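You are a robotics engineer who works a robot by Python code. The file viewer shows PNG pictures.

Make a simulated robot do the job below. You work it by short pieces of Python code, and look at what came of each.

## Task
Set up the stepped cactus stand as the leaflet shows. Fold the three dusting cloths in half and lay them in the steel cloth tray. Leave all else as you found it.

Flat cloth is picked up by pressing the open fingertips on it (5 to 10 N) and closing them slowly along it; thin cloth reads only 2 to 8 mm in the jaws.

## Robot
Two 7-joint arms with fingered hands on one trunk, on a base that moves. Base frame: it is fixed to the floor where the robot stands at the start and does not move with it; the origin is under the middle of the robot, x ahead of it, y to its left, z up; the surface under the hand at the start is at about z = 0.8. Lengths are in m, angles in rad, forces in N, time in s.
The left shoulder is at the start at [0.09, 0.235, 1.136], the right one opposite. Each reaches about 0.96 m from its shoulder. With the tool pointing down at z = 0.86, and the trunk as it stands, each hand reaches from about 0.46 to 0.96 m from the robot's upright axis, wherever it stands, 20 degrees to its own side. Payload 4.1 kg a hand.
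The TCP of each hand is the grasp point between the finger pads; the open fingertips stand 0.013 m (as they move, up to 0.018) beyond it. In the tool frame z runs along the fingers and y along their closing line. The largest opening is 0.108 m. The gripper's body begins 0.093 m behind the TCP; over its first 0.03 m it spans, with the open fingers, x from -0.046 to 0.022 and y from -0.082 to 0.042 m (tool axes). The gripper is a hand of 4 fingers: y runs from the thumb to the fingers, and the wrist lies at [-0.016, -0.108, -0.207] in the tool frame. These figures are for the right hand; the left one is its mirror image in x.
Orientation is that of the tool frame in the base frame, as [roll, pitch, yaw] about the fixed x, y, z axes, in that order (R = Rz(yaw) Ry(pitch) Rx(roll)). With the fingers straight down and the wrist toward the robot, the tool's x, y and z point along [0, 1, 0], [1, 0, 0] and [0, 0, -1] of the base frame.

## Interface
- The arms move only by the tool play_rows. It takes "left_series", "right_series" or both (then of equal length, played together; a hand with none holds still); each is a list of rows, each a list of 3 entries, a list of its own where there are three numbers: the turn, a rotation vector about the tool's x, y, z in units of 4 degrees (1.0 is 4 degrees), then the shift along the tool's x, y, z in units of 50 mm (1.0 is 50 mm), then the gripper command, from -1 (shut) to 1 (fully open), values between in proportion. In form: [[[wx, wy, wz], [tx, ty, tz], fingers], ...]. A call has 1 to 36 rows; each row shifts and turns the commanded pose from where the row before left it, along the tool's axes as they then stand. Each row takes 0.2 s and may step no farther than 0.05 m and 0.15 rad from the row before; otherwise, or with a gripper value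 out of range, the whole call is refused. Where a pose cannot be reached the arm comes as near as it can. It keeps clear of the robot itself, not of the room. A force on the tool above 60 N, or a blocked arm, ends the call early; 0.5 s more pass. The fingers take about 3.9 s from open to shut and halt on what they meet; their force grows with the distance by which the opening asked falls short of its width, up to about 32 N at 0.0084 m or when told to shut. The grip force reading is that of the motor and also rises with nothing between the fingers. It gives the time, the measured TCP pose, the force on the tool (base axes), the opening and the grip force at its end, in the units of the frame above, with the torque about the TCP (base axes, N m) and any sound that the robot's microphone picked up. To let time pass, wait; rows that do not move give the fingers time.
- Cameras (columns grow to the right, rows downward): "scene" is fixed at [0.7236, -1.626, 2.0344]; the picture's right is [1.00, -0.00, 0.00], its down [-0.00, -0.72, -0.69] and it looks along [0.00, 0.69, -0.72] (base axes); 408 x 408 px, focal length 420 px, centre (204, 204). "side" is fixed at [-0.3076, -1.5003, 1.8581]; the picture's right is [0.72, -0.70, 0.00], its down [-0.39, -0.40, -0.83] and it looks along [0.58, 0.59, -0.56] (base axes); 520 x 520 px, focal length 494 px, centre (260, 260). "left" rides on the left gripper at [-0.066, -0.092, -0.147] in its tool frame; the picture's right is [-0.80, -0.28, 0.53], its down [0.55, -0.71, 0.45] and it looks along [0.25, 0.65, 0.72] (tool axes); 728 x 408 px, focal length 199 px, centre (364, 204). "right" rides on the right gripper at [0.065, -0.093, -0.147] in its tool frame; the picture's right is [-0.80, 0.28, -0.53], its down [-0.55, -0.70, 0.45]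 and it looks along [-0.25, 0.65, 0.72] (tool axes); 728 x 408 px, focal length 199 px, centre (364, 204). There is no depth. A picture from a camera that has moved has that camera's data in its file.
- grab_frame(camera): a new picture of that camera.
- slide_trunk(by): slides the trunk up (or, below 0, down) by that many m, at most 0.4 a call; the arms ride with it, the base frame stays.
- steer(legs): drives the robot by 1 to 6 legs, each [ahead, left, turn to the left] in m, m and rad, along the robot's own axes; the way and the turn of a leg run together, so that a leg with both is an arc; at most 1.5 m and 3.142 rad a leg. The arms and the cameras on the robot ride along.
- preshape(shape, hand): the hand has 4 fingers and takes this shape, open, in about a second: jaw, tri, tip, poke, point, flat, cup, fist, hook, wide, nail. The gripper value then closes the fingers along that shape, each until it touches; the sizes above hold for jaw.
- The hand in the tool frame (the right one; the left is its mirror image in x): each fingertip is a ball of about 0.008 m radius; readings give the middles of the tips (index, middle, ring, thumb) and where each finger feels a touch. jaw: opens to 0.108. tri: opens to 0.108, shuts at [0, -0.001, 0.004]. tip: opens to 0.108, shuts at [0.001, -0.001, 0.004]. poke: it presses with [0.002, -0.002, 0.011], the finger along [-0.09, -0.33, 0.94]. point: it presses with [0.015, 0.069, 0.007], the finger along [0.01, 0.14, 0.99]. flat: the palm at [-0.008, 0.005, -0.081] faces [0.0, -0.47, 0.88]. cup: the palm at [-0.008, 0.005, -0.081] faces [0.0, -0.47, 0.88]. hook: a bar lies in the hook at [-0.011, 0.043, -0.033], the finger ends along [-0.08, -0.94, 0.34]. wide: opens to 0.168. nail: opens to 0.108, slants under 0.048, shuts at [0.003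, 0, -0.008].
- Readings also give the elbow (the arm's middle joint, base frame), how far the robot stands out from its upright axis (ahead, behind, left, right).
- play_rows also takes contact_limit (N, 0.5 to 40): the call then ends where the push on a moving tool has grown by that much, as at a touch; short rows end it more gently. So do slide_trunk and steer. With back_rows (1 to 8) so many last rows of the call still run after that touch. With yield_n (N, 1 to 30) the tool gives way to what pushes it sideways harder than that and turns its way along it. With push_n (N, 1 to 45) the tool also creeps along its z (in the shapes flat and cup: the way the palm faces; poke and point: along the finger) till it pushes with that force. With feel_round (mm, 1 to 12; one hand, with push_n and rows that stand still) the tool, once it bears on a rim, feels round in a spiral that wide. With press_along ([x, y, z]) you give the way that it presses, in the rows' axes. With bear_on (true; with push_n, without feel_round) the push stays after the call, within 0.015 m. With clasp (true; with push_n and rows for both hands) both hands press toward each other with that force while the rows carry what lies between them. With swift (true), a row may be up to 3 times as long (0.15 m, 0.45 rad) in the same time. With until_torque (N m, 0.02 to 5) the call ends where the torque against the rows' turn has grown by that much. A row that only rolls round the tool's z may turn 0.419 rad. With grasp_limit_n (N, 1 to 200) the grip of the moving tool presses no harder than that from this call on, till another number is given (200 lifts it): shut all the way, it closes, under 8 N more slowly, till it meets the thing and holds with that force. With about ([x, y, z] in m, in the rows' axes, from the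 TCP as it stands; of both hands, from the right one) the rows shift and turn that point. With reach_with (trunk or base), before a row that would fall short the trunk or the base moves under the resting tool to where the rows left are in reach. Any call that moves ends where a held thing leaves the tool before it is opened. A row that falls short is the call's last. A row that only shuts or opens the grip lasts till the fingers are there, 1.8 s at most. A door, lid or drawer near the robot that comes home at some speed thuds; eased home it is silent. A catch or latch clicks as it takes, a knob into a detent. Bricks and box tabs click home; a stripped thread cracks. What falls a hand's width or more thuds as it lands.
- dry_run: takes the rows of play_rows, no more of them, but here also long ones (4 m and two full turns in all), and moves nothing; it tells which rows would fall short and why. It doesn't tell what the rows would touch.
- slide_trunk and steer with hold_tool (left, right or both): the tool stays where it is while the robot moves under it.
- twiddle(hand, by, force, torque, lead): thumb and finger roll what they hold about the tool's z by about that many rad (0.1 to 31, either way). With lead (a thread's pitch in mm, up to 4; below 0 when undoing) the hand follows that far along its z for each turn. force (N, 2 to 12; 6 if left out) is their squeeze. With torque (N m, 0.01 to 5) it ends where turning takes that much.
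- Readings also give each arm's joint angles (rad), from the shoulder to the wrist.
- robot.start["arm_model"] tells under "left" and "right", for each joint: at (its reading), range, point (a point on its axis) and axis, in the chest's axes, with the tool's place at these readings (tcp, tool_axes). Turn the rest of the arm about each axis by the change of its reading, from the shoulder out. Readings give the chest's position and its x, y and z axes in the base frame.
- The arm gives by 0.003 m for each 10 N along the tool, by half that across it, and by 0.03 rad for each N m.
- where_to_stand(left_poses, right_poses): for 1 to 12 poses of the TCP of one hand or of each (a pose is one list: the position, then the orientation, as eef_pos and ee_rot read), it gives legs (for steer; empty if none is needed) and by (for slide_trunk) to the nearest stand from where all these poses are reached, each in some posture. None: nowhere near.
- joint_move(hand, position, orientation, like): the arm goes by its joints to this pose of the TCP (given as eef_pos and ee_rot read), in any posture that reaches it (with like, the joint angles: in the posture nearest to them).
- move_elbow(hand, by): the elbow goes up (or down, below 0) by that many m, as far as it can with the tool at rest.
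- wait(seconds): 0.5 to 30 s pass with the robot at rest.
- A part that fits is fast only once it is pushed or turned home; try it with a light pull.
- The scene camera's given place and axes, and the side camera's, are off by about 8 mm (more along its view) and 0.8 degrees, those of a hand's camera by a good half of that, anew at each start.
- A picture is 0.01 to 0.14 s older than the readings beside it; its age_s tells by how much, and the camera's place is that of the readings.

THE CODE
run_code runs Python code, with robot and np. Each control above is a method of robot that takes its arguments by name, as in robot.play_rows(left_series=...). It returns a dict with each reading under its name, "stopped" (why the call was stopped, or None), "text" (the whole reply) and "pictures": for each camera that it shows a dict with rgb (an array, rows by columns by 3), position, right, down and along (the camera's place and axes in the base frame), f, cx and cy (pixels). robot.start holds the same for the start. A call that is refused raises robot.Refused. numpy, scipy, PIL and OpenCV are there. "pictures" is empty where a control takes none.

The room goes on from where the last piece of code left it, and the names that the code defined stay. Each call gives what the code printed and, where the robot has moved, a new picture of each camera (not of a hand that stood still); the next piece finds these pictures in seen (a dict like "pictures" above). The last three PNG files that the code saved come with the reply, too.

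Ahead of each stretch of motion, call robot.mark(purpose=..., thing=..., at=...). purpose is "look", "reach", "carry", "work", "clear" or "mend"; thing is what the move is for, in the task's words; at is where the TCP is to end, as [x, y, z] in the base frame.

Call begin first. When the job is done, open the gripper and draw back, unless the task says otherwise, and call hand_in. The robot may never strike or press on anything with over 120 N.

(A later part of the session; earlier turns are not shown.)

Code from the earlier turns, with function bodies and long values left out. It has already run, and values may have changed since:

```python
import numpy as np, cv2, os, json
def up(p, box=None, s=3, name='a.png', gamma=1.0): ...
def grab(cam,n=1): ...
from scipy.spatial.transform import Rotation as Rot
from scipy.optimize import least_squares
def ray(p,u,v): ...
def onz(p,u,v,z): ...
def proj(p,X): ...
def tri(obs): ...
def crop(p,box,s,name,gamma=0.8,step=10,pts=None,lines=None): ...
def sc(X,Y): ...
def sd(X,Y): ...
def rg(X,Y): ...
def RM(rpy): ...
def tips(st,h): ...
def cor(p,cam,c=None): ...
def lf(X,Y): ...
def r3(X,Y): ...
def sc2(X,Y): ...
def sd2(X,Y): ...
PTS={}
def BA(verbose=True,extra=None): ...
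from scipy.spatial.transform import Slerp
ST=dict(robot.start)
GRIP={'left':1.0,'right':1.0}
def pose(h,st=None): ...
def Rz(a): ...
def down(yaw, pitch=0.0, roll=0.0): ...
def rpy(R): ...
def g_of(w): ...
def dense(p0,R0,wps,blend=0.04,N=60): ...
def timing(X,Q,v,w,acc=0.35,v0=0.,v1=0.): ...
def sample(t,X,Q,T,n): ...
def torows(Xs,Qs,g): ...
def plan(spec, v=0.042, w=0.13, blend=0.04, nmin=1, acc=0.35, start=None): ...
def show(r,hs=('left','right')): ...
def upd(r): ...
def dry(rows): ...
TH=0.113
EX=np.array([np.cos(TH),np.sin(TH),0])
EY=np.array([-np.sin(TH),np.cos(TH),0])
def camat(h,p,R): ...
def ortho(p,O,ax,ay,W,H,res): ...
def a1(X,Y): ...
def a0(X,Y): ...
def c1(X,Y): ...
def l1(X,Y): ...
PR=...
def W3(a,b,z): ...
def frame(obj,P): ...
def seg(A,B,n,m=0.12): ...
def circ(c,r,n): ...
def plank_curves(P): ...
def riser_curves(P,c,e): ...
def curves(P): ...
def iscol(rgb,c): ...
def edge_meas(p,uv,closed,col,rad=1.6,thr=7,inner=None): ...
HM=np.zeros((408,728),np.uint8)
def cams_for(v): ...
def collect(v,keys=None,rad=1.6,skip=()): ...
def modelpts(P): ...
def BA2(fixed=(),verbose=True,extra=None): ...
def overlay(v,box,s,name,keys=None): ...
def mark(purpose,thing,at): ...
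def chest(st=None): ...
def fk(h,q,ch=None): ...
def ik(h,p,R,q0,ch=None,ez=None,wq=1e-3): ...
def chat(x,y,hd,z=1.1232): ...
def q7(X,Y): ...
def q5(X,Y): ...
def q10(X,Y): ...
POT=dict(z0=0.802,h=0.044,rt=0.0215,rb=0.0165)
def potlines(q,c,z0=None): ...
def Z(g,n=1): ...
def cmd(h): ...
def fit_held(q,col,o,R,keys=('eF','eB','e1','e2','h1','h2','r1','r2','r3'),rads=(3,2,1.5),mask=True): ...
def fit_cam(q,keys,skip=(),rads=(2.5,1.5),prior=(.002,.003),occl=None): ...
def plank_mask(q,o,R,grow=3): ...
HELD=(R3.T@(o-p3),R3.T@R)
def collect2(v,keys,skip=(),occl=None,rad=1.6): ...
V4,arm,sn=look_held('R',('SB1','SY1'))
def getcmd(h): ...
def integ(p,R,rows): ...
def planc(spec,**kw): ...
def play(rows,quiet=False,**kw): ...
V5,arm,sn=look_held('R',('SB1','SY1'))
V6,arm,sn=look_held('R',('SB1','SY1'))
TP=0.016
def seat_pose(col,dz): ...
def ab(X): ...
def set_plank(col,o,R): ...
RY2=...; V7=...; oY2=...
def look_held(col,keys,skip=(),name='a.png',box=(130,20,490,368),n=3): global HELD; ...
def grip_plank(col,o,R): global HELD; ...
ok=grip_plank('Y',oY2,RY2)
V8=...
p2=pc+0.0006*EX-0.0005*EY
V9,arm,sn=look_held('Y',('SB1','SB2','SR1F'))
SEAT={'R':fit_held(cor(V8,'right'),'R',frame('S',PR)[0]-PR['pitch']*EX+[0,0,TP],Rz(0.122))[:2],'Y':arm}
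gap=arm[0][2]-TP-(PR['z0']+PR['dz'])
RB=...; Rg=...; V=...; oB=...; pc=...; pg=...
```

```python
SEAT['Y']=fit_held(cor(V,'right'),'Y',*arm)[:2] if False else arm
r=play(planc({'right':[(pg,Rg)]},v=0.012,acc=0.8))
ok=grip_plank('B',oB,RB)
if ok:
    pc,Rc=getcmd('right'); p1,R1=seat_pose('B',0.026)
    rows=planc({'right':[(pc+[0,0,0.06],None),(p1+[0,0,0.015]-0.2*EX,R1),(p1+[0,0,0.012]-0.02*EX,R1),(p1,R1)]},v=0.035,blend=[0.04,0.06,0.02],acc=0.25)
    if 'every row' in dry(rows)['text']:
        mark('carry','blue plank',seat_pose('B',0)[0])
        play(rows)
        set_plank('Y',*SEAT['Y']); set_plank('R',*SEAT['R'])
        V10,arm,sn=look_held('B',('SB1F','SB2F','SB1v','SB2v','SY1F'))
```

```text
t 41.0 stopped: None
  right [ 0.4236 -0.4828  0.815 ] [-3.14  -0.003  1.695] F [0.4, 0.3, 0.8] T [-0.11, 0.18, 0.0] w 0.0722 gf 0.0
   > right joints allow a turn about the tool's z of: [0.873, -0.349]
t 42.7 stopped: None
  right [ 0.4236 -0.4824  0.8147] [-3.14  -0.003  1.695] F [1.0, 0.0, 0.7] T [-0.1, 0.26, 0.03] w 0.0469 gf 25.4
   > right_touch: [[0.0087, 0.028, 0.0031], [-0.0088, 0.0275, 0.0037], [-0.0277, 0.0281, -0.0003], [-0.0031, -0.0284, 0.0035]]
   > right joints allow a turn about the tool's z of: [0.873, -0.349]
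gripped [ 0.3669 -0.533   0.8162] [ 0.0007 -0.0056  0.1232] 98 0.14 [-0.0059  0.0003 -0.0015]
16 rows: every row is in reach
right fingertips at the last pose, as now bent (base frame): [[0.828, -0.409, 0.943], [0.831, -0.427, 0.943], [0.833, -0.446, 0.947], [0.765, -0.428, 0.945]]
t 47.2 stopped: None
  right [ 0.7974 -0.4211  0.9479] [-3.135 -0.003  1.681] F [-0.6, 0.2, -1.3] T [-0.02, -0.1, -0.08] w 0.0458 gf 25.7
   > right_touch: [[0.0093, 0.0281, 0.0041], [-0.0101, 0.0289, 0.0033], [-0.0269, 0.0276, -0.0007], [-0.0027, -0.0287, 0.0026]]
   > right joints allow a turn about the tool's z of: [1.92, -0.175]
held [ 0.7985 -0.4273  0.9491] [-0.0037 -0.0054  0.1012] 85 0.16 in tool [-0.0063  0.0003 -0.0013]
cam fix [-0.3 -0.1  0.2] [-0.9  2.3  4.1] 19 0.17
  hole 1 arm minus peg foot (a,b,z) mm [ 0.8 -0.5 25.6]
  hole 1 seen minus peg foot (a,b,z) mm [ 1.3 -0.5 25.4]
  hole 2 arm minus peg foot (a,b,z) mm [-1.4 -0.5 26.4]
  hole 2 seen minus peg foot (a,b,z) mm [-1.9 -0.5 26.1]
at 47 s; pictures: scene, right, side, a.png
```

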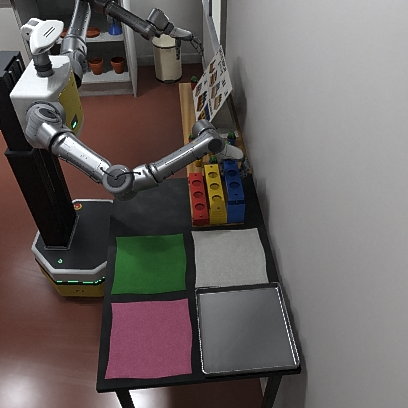

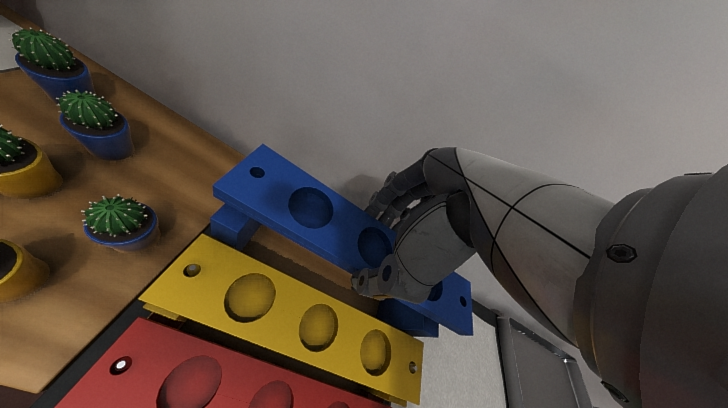

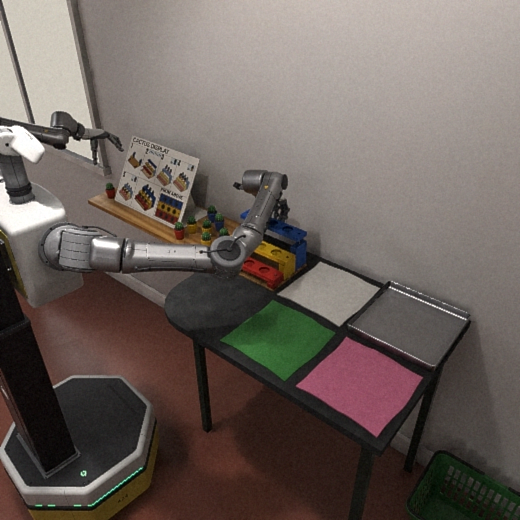

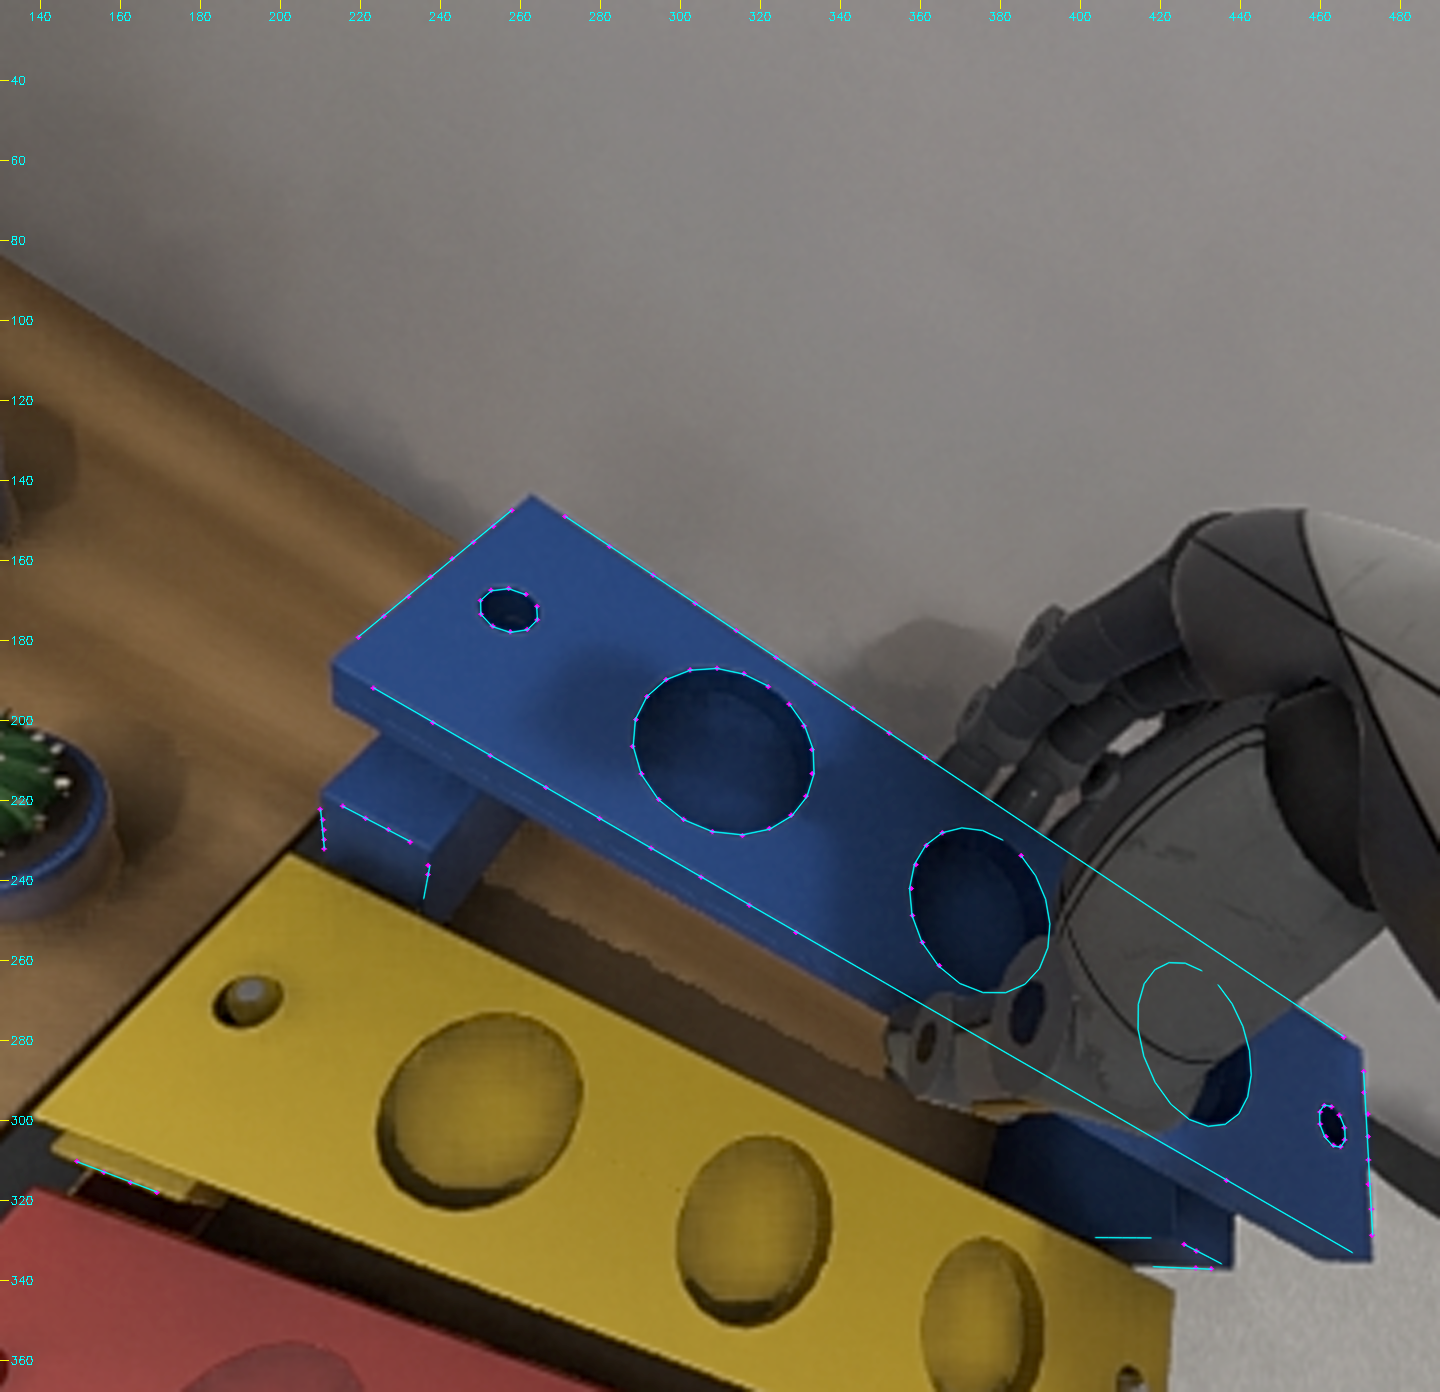

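```python
pc,Rc=getcmd('right')
p2=pc+0.0003*EX+0.0004*EY; R2=Rz(0.008)@Rc
r=play(planc({'right':[(p2-[0,0,0.003],R2),(p2-[0,0,0.029],R2)]},v=0.005,acc=2,blend=0.001),contact_limit=8)
V11,arm,sn=look_held('B',('SB1F','SB2F','SB1v','SB2v','SY1F'))
print('gap',arm[0][2]-TP-(PR['z0']+2*PR['dz']))
SEAT['B']=arm
oo=fit_held(cor(V11,'right'),'Y',*SEAT['Y']); print(ab(oo[0]),rpy(oo[1]),oo[2:4]); SEAT['Y']=oo[:2]
```

```text
t 49.1 stopped: None
  right [ 0.7971 -0.4206  0.9223] [-3.135 -0.004  1.689] F [1.9, 1.8, 5.0] T [-0.29, 0.33, -0.13] w 0.0455 gf 25.2
   > right_touch: [[0.0091, 0.0276, 0.0039], [-0.0099, 0.0282, 0.0048], [-0.0269, 0.0282, -0.0002], [-0.0033, -0.0288, 0.0025]]
   > right joints allow a turn about the tool's z of: [1.92, -0.175]
held [ 0.7983 -0.4267  0.924 ] [0.001  0.0031 0.1106] 93 0.23 in tool [-0.0062  0.0004 -0.0017]
cam fix [-1.7  1.1  2. ] [-0.8  2.7  3. ] 19 0.39
  hole 1 arm minus peg foot (a,b,z) mm [-0.5  0.3  0.9]
  hole 1 seen minus peg foot (a,b,z) mm [-0.1  0.1 -1.8]
  hole 2 arm minus peg foot (a,b,z) mm [-0.5  0.3  0.7]
  hole 2 seen minus peg foot (a,b,z) mm [-0.9  0.1 -2. ]
gap 0.0008243060047954387
[ 0.6784 -0.5141  0.8841] [ 0.0005 -0.0021  0.1199] (129, 0.17381014055423025)
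at 49 s; pictures: scene, right, side, a.png
```

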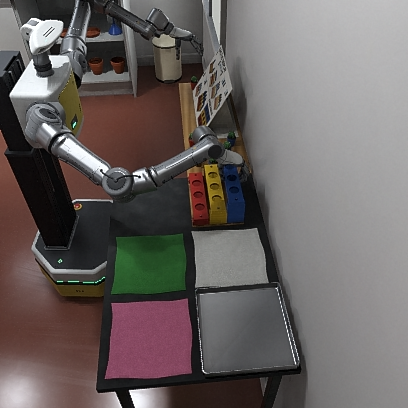

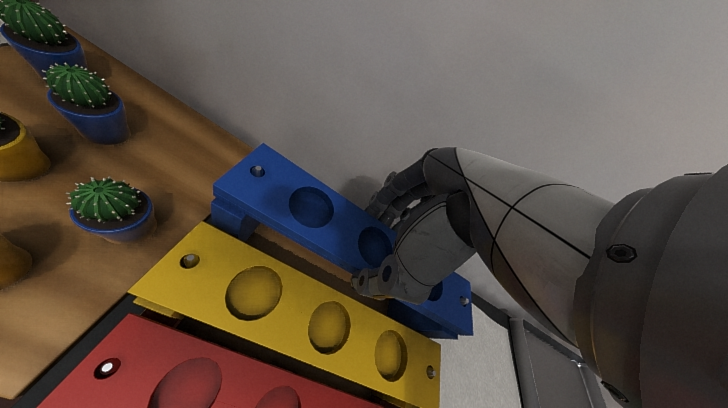

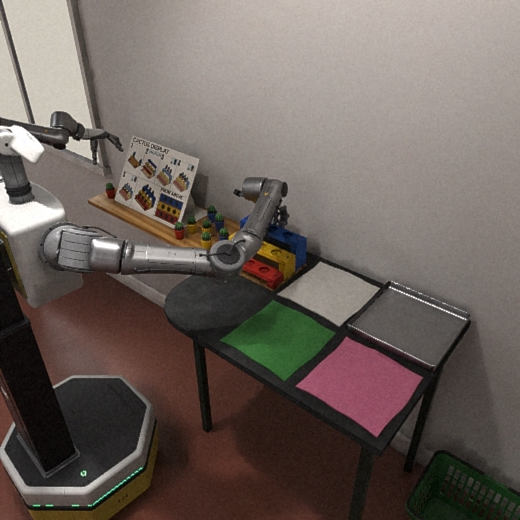

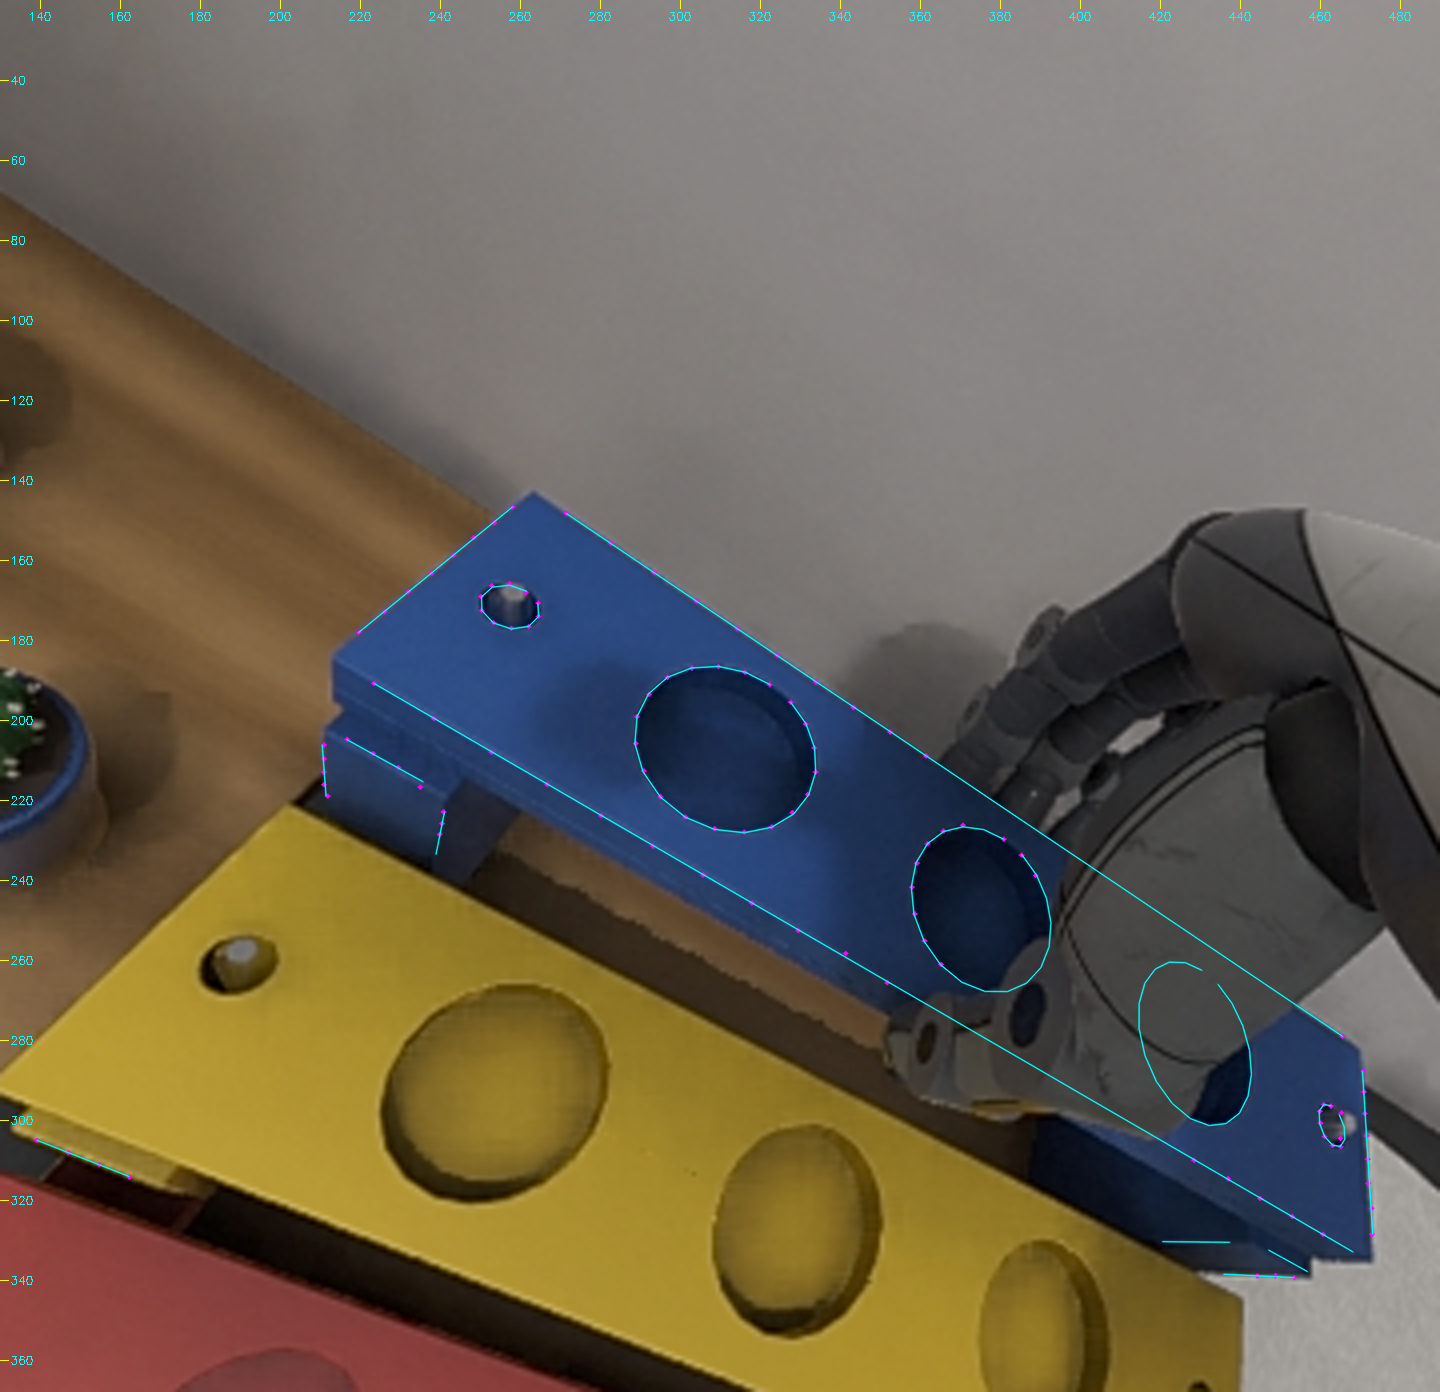

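```python
for c in 'RYB': set_plank(c,*SEAT[c])
PV=[cams_for('right0'),cams_for('right1'),cams_for('right2')]+[cor(v,'right') for v in(V4,V5,V6,V7,V8,V9,V10,V11)]
def pot_arcs(q,c,z0,P=None):
    P=POT if P is None else P
    d=q['position'][:2]-c[:2]; a0=np.arctan2(d[1],d[0])
    t=a0+np.linspace(-1.0,1.0,11); B=np.stack([c[0]+P['rb']*np.cos(t),c[1]+P['rb']*np.sin(t),0*t+z0],1)
    out={'b':B}
    # silhouette lines
    dist=np.linalg.norm(d); hz=q['position'][2]-z0; k=(P['rt']-P['rb'])/P['h']; rr=P['rb']+k*hz
    if dist>abs(rr)*1.05:
        al=np.arccos(rr/dist)
        for s in(1,-1):
            u=np.linspace(0.15,0.85,7); r_=P['rb']+u*(P['rt']-P['rb'])
            out['s%d'%s]=np.stack([c[0]+r_*np.cos(a0+s*al),c[1]+r_*np.sin(a0+s*al),z0+u*P['h']],1)
    t=a0+np.linspace(-1.3,1.3,13); out['i']=np.stack([c[0]+P['ri']*np.cos(t),c[1]+P['ri']*np.sin(t),0*t+z0+P['h']],1)
    return out
POT=dict(z0=0.800,h=0.046,rt=0.021,rb=0.016,ri=0.0185)
POS={n[1:]:PTS[n][:2].copy() for n in['cR1','cY1','cY2','cY3','cB1','cB2','cB3','cR2','cR3']}
POS['B1']=POS['B1']+[0.003,0.003]
def pot_obs(q,n,c,z0,rad,mask=None):
    L=[]
    for k,X in pot_arcs(q,c,z0).items():
        if ((X-q['position'])@q['along']).min()<0.05: continue
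        for i,m,nr,g in edge_meas(q,proj(q,X),False,n[0],rad,thr=10):
            if mask is not None and mask[int(m[1]),int(m[0])]: continue
            L.append((k,i,m,nr))
    return L
names=['R1','Y1','Y2','Y3','B1','B2','B3']; pk=['h','rt','rb','ri']
for rad in(3,2,1.5):
    OB=[(q,n,pot_obs(q,n,POS[n],0.8,rad,HM)) for q in PV for n in names]; OB=[o for o in OB if len(o[2])>3]
    def f(x):
        P=dict(POT); P.update(zip(pk,x[:4])); r=[]
        for q,n,L in OB:
            A=pot_arcs(q,x[4+2*names.index(n):][:2],0.8,P)
            X=np.array([A[k][i] if k in A else A['b'][0] for k,i,m,nr in L])
            r.append(((proj(q,X)-np.array([l[2] for l in L]))*np.array([l[3] for l in L])).sum(1)/0.5)
        return np.concatenate(r)
    s=least_squares(f,np.r_[[POT[k] for k in pk],np.concatenate([POS[n] for n in names])],loss='cauchy',x_scale=0.01)
    POT.update(zip(pk,map(float,s.x[:4])))
    for j,n in enumerate(names): POS[n]=s.x[4+2*j:6+2*j]
print(POT,np.median(np.abs(s.fun))*.5)
for n in POS: print(n,POS[n],ab(np.r_[POS[n],0]),sum(len(o[2]) for o in OB if o[1]==n))
q=PV[-4]; crop(q,(0,0,240,230),6,'a.png',lines=sum([potlines(q,POS[n]) for n in names if (np.r_[POS[n],.8]-q['position'])@q['along']>0.05],[]))
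q=PV[-2]; crop(q,(0,0,240,300),5,'b.png',lines=sum([potlines(q,POS[n]) for n in names if (np.r_[POS[n],.8]-q['position'])@q['along']>0.05],[]))
for uv in[(130,83),(190,118),(240,149)]: print('wall',ab(onz(q,*uv,0.8)))
pc,Rc=getcmd('right')
mark('clear','blue plank',pc+[0,0,0.04])
play({'right_series':Z(g_of(0.069))})
hv=np.r_[POS['B3'],0.955]
mark('reach','blue cactus',np.r_[POS['B3'],0.838])
play(planc({'right':[(pc+[0,0,0.05],None),(hv+[0,0,0.02],down(TH+0.15),g_of(0.108)),(hv,down(TH+0.15))]},v=0.035,blend=0.03))
r=upd(robot.preshape(shape='tri',hand='right')); GRIP['right']=1.0; show(r,['right']); print(r['right_fingertips'])
```

```text
{'z0': 0.8, 'h': 0.04442602646420068, 'rt': 0.021477986506062564, 'rb': 0.01690733327003829, 'ri': 0.019173299923855257} 0.1883224866234755
R1 [ 0.631  -0.0735] [ 0.6187 -0.1442  0.    ] 48
Y1 [ 0.6944 -0.0733] [ 0.6817 -0.1511  0.    ] 30
Y2 [ 0.7197 -0.1391] [ 0.6994 -0.2194  0.    ] 179
Y3 [ 0.6598 -0.2088] [ 0.6321 -0.2818  0.    ] 207
B1 [ 0.8088 -0.0632] [ 0.7965 -0.154   0.    ] 52
B2 [ 0.7855 -0.1364] [ 0.7651 -0.2242  0.    ] 122
B3 [ 0.7257 -0.2366] [ 0.6944 -0.3169  0.    ] 169
R2 [0.6166 0.43  ] [0.6612 0.3577 0.    ] 0
R3 [0.7421 0.4508] [0.7882 0.3642 0.    ] 0
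wall [ 0.8588 -0.1537  0.8   ]
wall [ 0.863  -0.2321  0.8   ]
wall [ 0.864  -0.3098  0.8   ]
t 51.1 stopped: None
  right [ 0.7975 -0.421   0.9216] [-3.133 -0.004  1.689] F [0.7, 0.4, -0.4] T [-0.08, 0.11, -0.04] w 0.07 gf 0.2
   > right joints allow a turn about the tool's z of: [1.92, -0.175]
t 53.5 stopped: None
  right [ 0.7246 -0.2369  0.9549] [-3.14   0.003  1.834] F [0.3, 0.8, 1.3] T [-0.18, 0.13, -0.03] w 0.1045 gf 0.0
   > right joints allow a turn about the tool's z of: [2.269, -0.349]
t 54.4 stopped: None
  right [ 0.7246 -0.2368  0.9554] [-3.14   0.003  1.834] F [0.3, 0.9, 1.4] T [-0.17, 0.14, -0.03] w 0.1043 gf 0.0
[[0.0102, 0.0609, 0.0034], [-0.0085, 0.0625, 0.0047], [-0.0272, -0.0076, -0.0564], [-0.0069, -0.0608, 0.0023]]
at 54 s; pictures: scene, right, side, a.png, b.png
```

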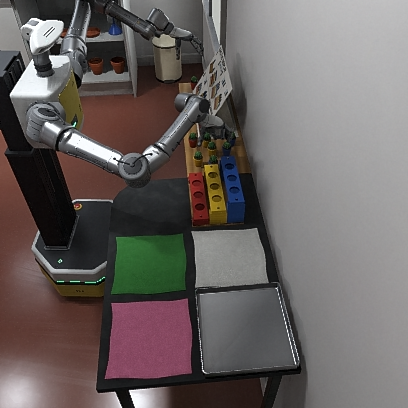

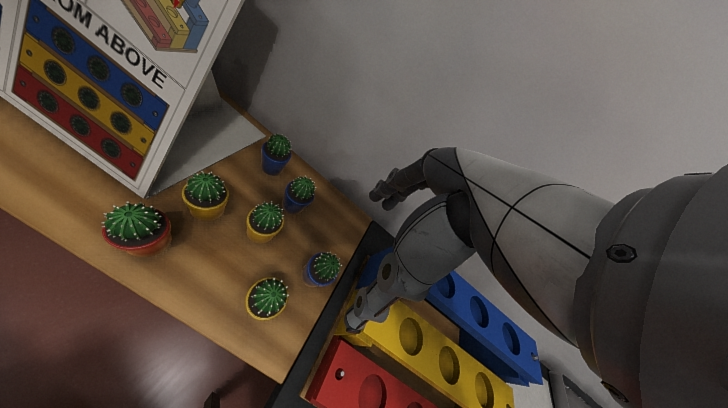

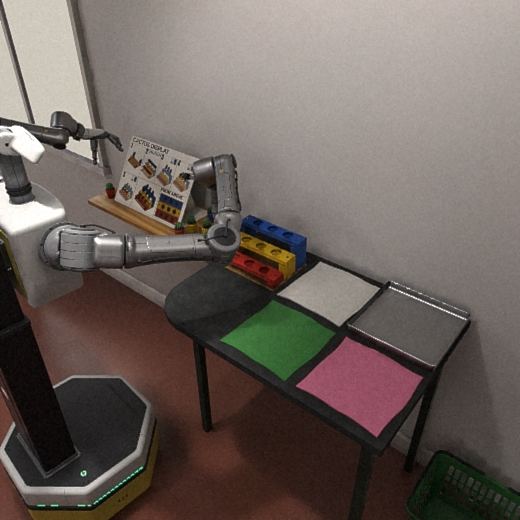

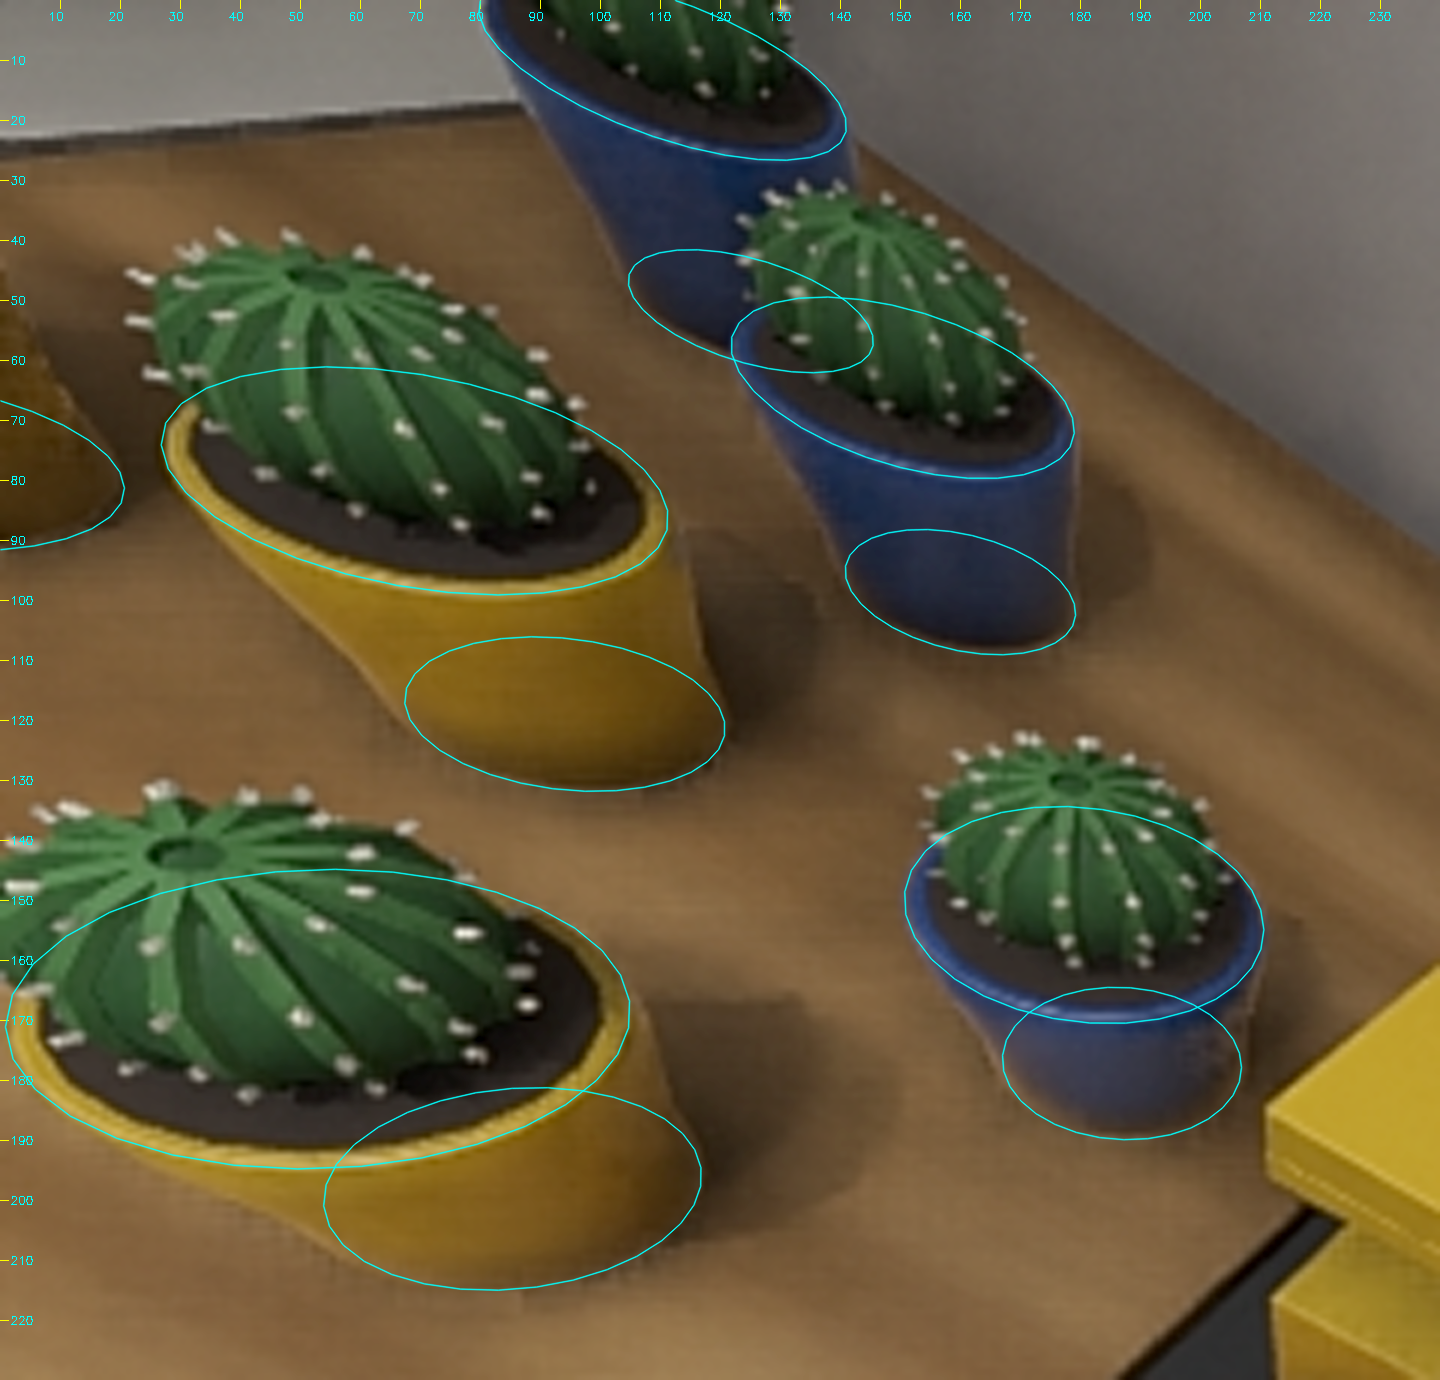

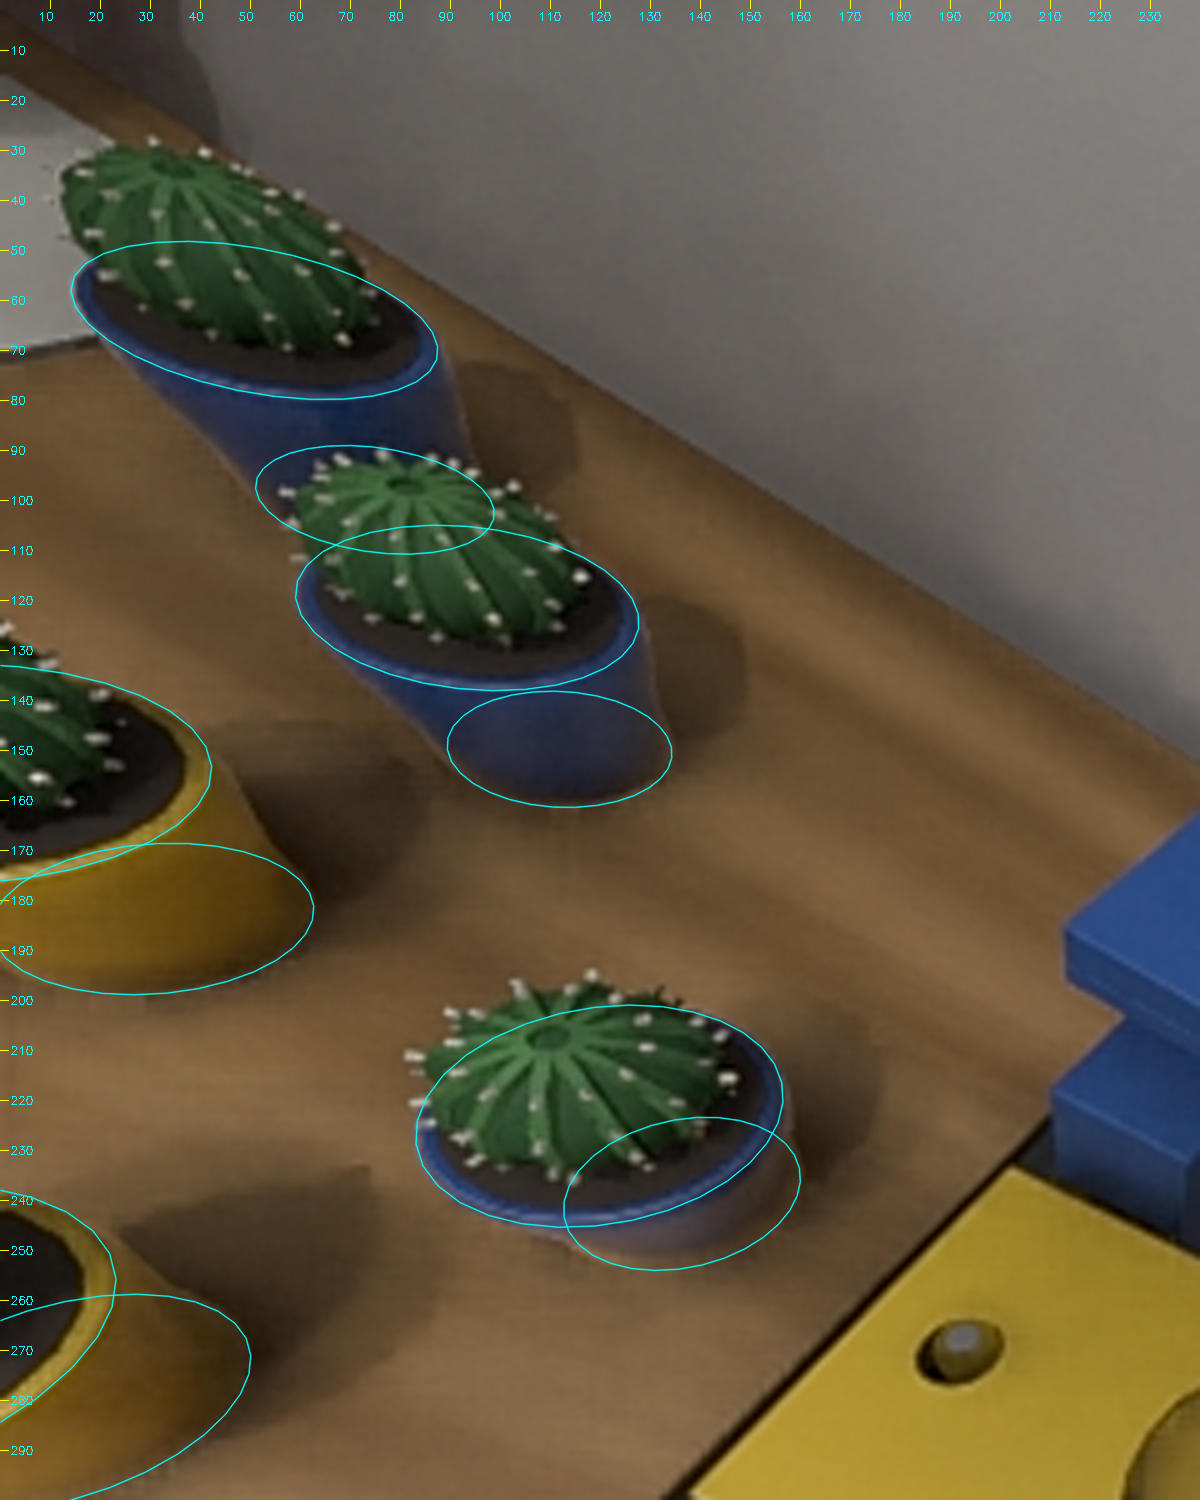

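```python
ZG=0.8375; WO=0.056
HP={}
def pot_arcs3(q,c,Rp):
    ql={'position':Rp.T@(q['position']-c)}
    return {k:c+X@Rp.T for k,X in pot_arcs(ql,np.zeros(2),0.).items()}
def fit_pot(q,col,c,Rp,sig=(.004,.004,.002,.05),rads=(4,2.5,1.5)):
    x=np.zeros(5)
    def st(x): return c+x[:3],Rot.from_rotvec([x[3],x[4],0]).as_matrix()@Rp
    for rad in rads:
        L=[]
        for k,X in pot_arcs3(q,*st(x)).items():
            for i,m,nr,g in edge_meas(q,proj(q,X),False,col,rad,thr=9): L.append((k,i,m,nr))
        if len(L)<6: return c,Rp,len(L),9,np.zeros((0,2))
        M=np.array([l[2] for l in L]);N=np.array([l[3] for l in L])
        def f(x):
            A=pot_arcs3(q,*st(x)); X=np.array([A[k][i] for k,i,_,_ in L])
            return np.r_[((proj(q,X)-M)*N).sum(1)/0.5,x/np.array([sig[0],sig[1],sig[2],sig[3],sig[3]])]
        s=least_squares(f,x,loss='cauchy',x_scale=0.01); x=s.x
    return (*st(x),len(L),float(np.median(np.abs(s.fun[:-5]))*0.5),M)
def potlines3(q,c,Rp):
    return [proj(q,c+np.vstack([x,x[:1]])@Rp.T) for x in(circ((0,0,0),POT['rb'],32),circ((0,0,POT['h']),POT['rt'],32))]
def grip_pot(h,n,force=6):
    r=play({h+'_series':Z(-1,1)},grasp_limit_n=force,quiet=True)
    if r[h+'_grasp_force']<force*0.7: r=play({h+'_series':Z(-1,3)},grasp_limit_n=force,quiet=True)
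    show(r,[h]); print('  tips',r[h+'_fingertips'])
    V=grab(h,3); q=cor(V,h); p,Rt=pose(h)
    c,Rp,k,e,M=fit_pot(q,n[0],np.r_[p[:2],0.8],np.eye(3),sig=(.004,.004,.0005,.02),rads=(6,4,2.5,1.5))
    HP[h]=(Rt.T@(c-p),Rt.T@Rp); print('pot',ab(c),'was',ab(np.r_[POS[n],0.8]),'axis',Rp[:,2],k,round(e,2),'in tool',HP[h][0])
    crop(q,(290,160,440,320),7,'a.png',step=20,lines=potlines3(q,c,Rp),pts=M,gamma=0.6)
    return V,(0.028<r[h+'_gripper_width']<0.046)
Rg=down(TH+0.15); pg=np.r_[POS['B3'],ZG]
r=play(planc({'right':[(pg,Rg,g_of(WO))]},v=0.016,acc=0.4,nmin=10))
print(r['right_fingertips'])
V12=grab('right',3); q=cor(V12,'right')
crop(q,(290,160,440,320),7,'b.png',step=20,lines=potlines3(q,np.r_[POS['B3'],0.8],np.eye(3)),gamma=0.6,pts=proj(q,tips(ST,'right')))
if 'right_touch' not in r['text']:
    V13,ok=grip_pot('right','B3')
```

```text
t 56.8 stopped: None
  right [ 0.7247 -0.237   0.8375] [-3.14   0.003  1.834] F [0.9, 0.9, -0.3] T [-0.07, 0.22, -0.05] w 0.0557 gf 0.1
   > right joints allow a turn about the tool's z of: [2.443, -0.349]
[[0.0093, 0.0355, 0.0042], [-0.0091, 0.0351, 0.0042], [-0.0269, -0.0077, -0.06], [-0.0028, -0.0354, 0.0028]]
t 58.5 stopped: None
  right [ 0.7248 -0.237   0.8376] [-3.14   0.003  1.834] F [0.8, 1.0, -0.1] T [-0.09, 0.2, -0.05] w 0.0372 gf 5.2
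   > right_touch: [[0.0077, 0.0189, 0.0038], [-0.0069, 0.019, 0.0042], -, [-0.002, -0.0217, 0.0022]]
   > right joints allow a turn about the tool's z of: [2.443, -0.349]
  tips [[0.0094, 0.0254, 0.0041], [-0.0093, 0.0233, 0.0044], [-0.027, -0.008, -0.0649], [-0.0019, -0.0291, 0.0026]]
pot [ 0.692  -0.3164  0.8   ] was [ 0.6944 -0.3169  0.8   ] axis [-0.0021  0.0011  1.    ] 7 0.02 in tool [ 0.0011 -0.0012  0.0376]
at 58 s; pictures: scene, right, side, b.png, a.png
```

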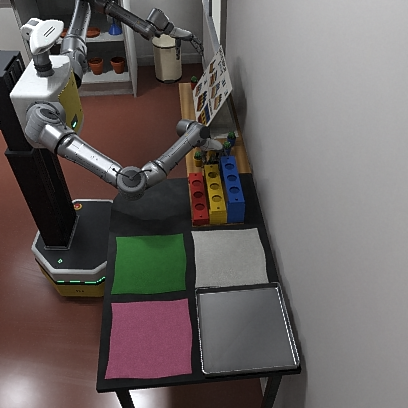

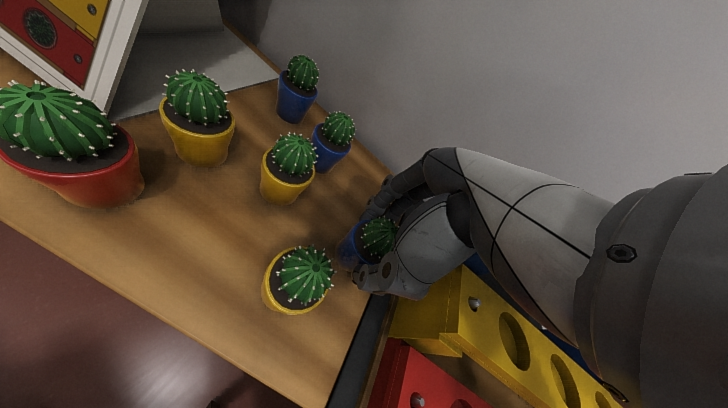

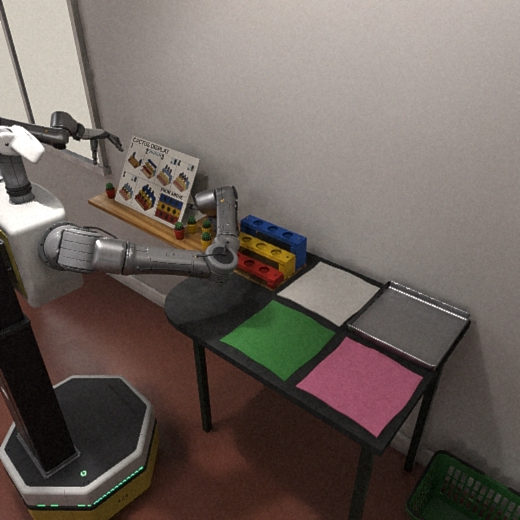

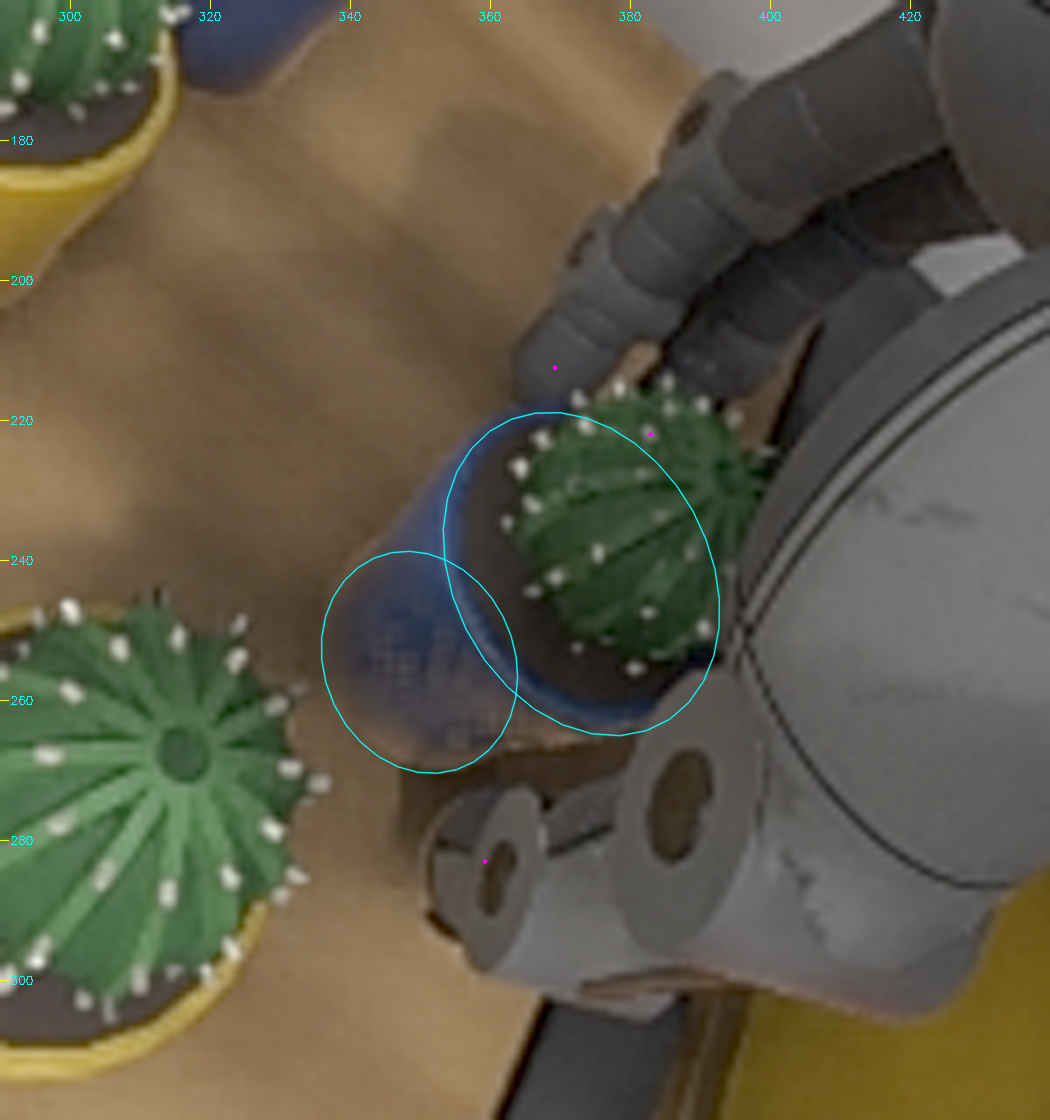

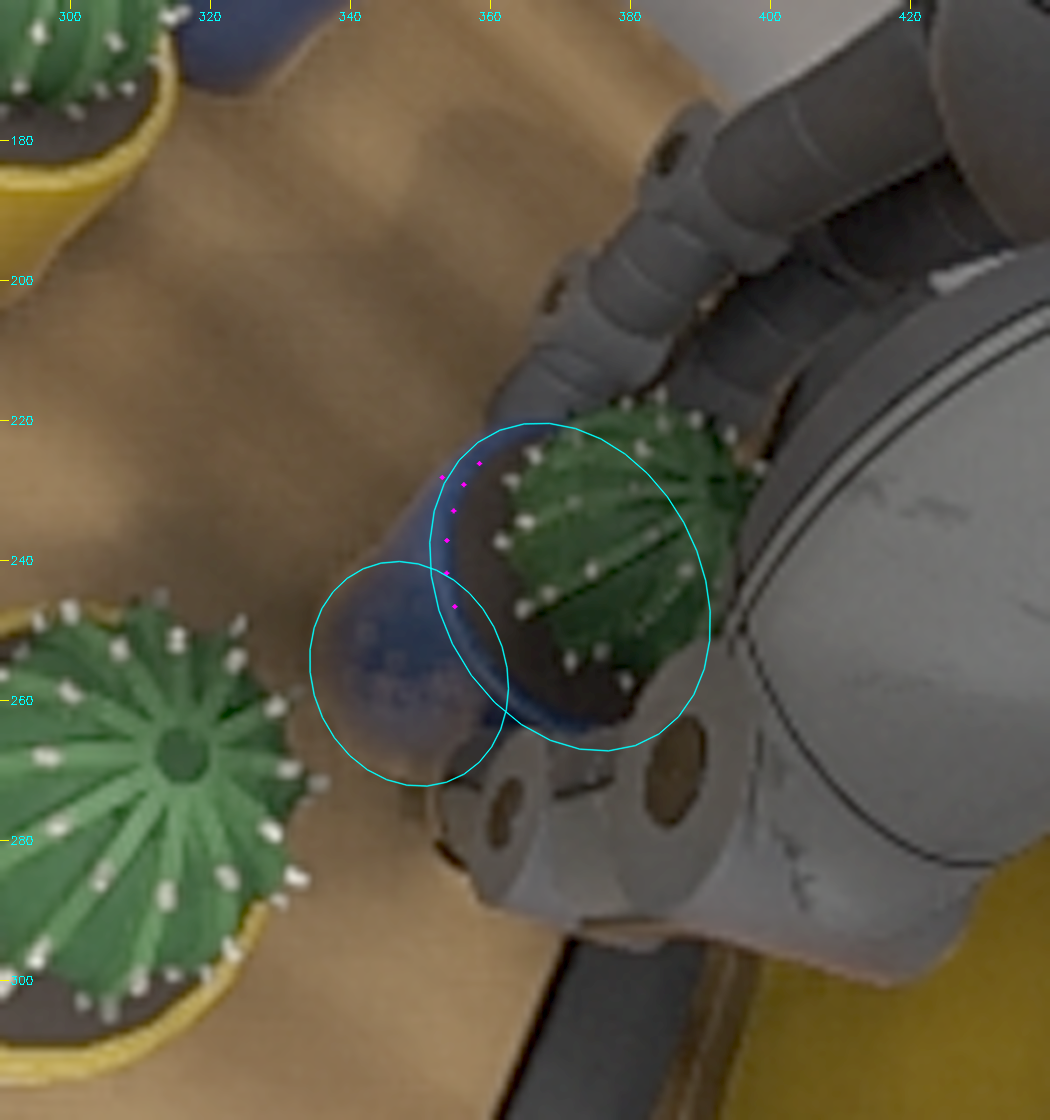

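```python
def recess(col,i):
    o,R=SEAT[col]; return o+Rz(rpy(R)[2])@[0,(1-i)*PR['rs'],0]
def put_pose(h,col,i,Rt,dz):
    # tool pose with the pot's bottom dz above the plank's top
    return recess(col,i)+[0,0,dz]-Rt@HP[h][0]
def touch_centre(h):
    T=ST.get(h+'_touch')
    try:
        P=np.array([t for t in T if t is not None and not isinstance(t,str) and len(t)==3],float)
    except Exception as e: return None
    return P
def look_pot(h,col,i,name='a.png',keys=None):
    V=grab(h,3); q=cor(V,h); p,Rt=pose(h)
    c,Rp,k,e,M=fit_pot(q,col,p+Rt@HP[h][0],Rt@HP[h][1],sig=(.001,.001,.0007,.03),rads=(2.5,1.5))
    print('pot in tool',Rt.T@(c-p),'axis',Rp[:,2],k,round(e,2))
    o,R=SEAT[col]; pcs=plank_curves(PR)
    d=c-recess(col,i); print('bottom minus recess, by arm (mm)',ab(d)*1000)
    crop(q,(250,130,480,340),6,name,step=20,lines=potlines3(q,c,Rp)+[proj(q,o+v@R.T) for v in pcs.values()],pts=M if len(M) else None,gamma=0.6)
    return V,c,Rp
print(ST['right_touch'])
pc,Rc=getcmd('right'); Rt=down(TH); p1=put_pose('right','B',0,Rt,0.006)
top=p1[2]+0.016
rows=planc({'right':[(np.r_[pc[:2],top],None),(np.r_[p1[:2],top],Rt),(p1,Rt)]},v=0.03,blend=[0.025,0.012],acc=0.25)
if 'every row' in dry(rows)['text']:
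    mark('carry','blue cactus',put_pose('right','B',0,Rt,-0.010))
    play(rows)
    V14,c,Rp=look_pot('right','B',0)
```

```text
[[0.0077, 0.0189, 0.0038], [-0.0069, 0.019, 0.0042], None, [-0.002, -0.0217, 0.0022]]
13 rows: every row is in reach
right fingertips at the last pose, as now bent (base frame): [[0.815, -0.348, 0.963], [0.816, -0.367, 0.963], [0.786, -0.388, 1.032], [0.763, -0.366, 0.964]]
t 61.7 stopped: None
  right [ 0.7913 -0.3608  0.9677] [3.142 0.002 1.682] F [0.0, 0.7, 0.5] T [-0.1, 0.18, -0.04] w 0.035 gf 5.9
   > right_touch: [[0.0067, 0.0193, 0.0035], [-0.0066, 0.0178, 0.0033], -, [-0.0021, -0.022, 0.002]]
   > right joints allow a turn about the tool's z of: [1.92, -0.175]
pot in tool [ 0.0005 -0.0005  0.0375] axis [-0.0223  0.0369  0.9991] 23 0.22
bottom minus recess, by arm (mm) [-0.2 -1.3  6.2]
at 62 s; pictures: scene, right, side, a.png
```

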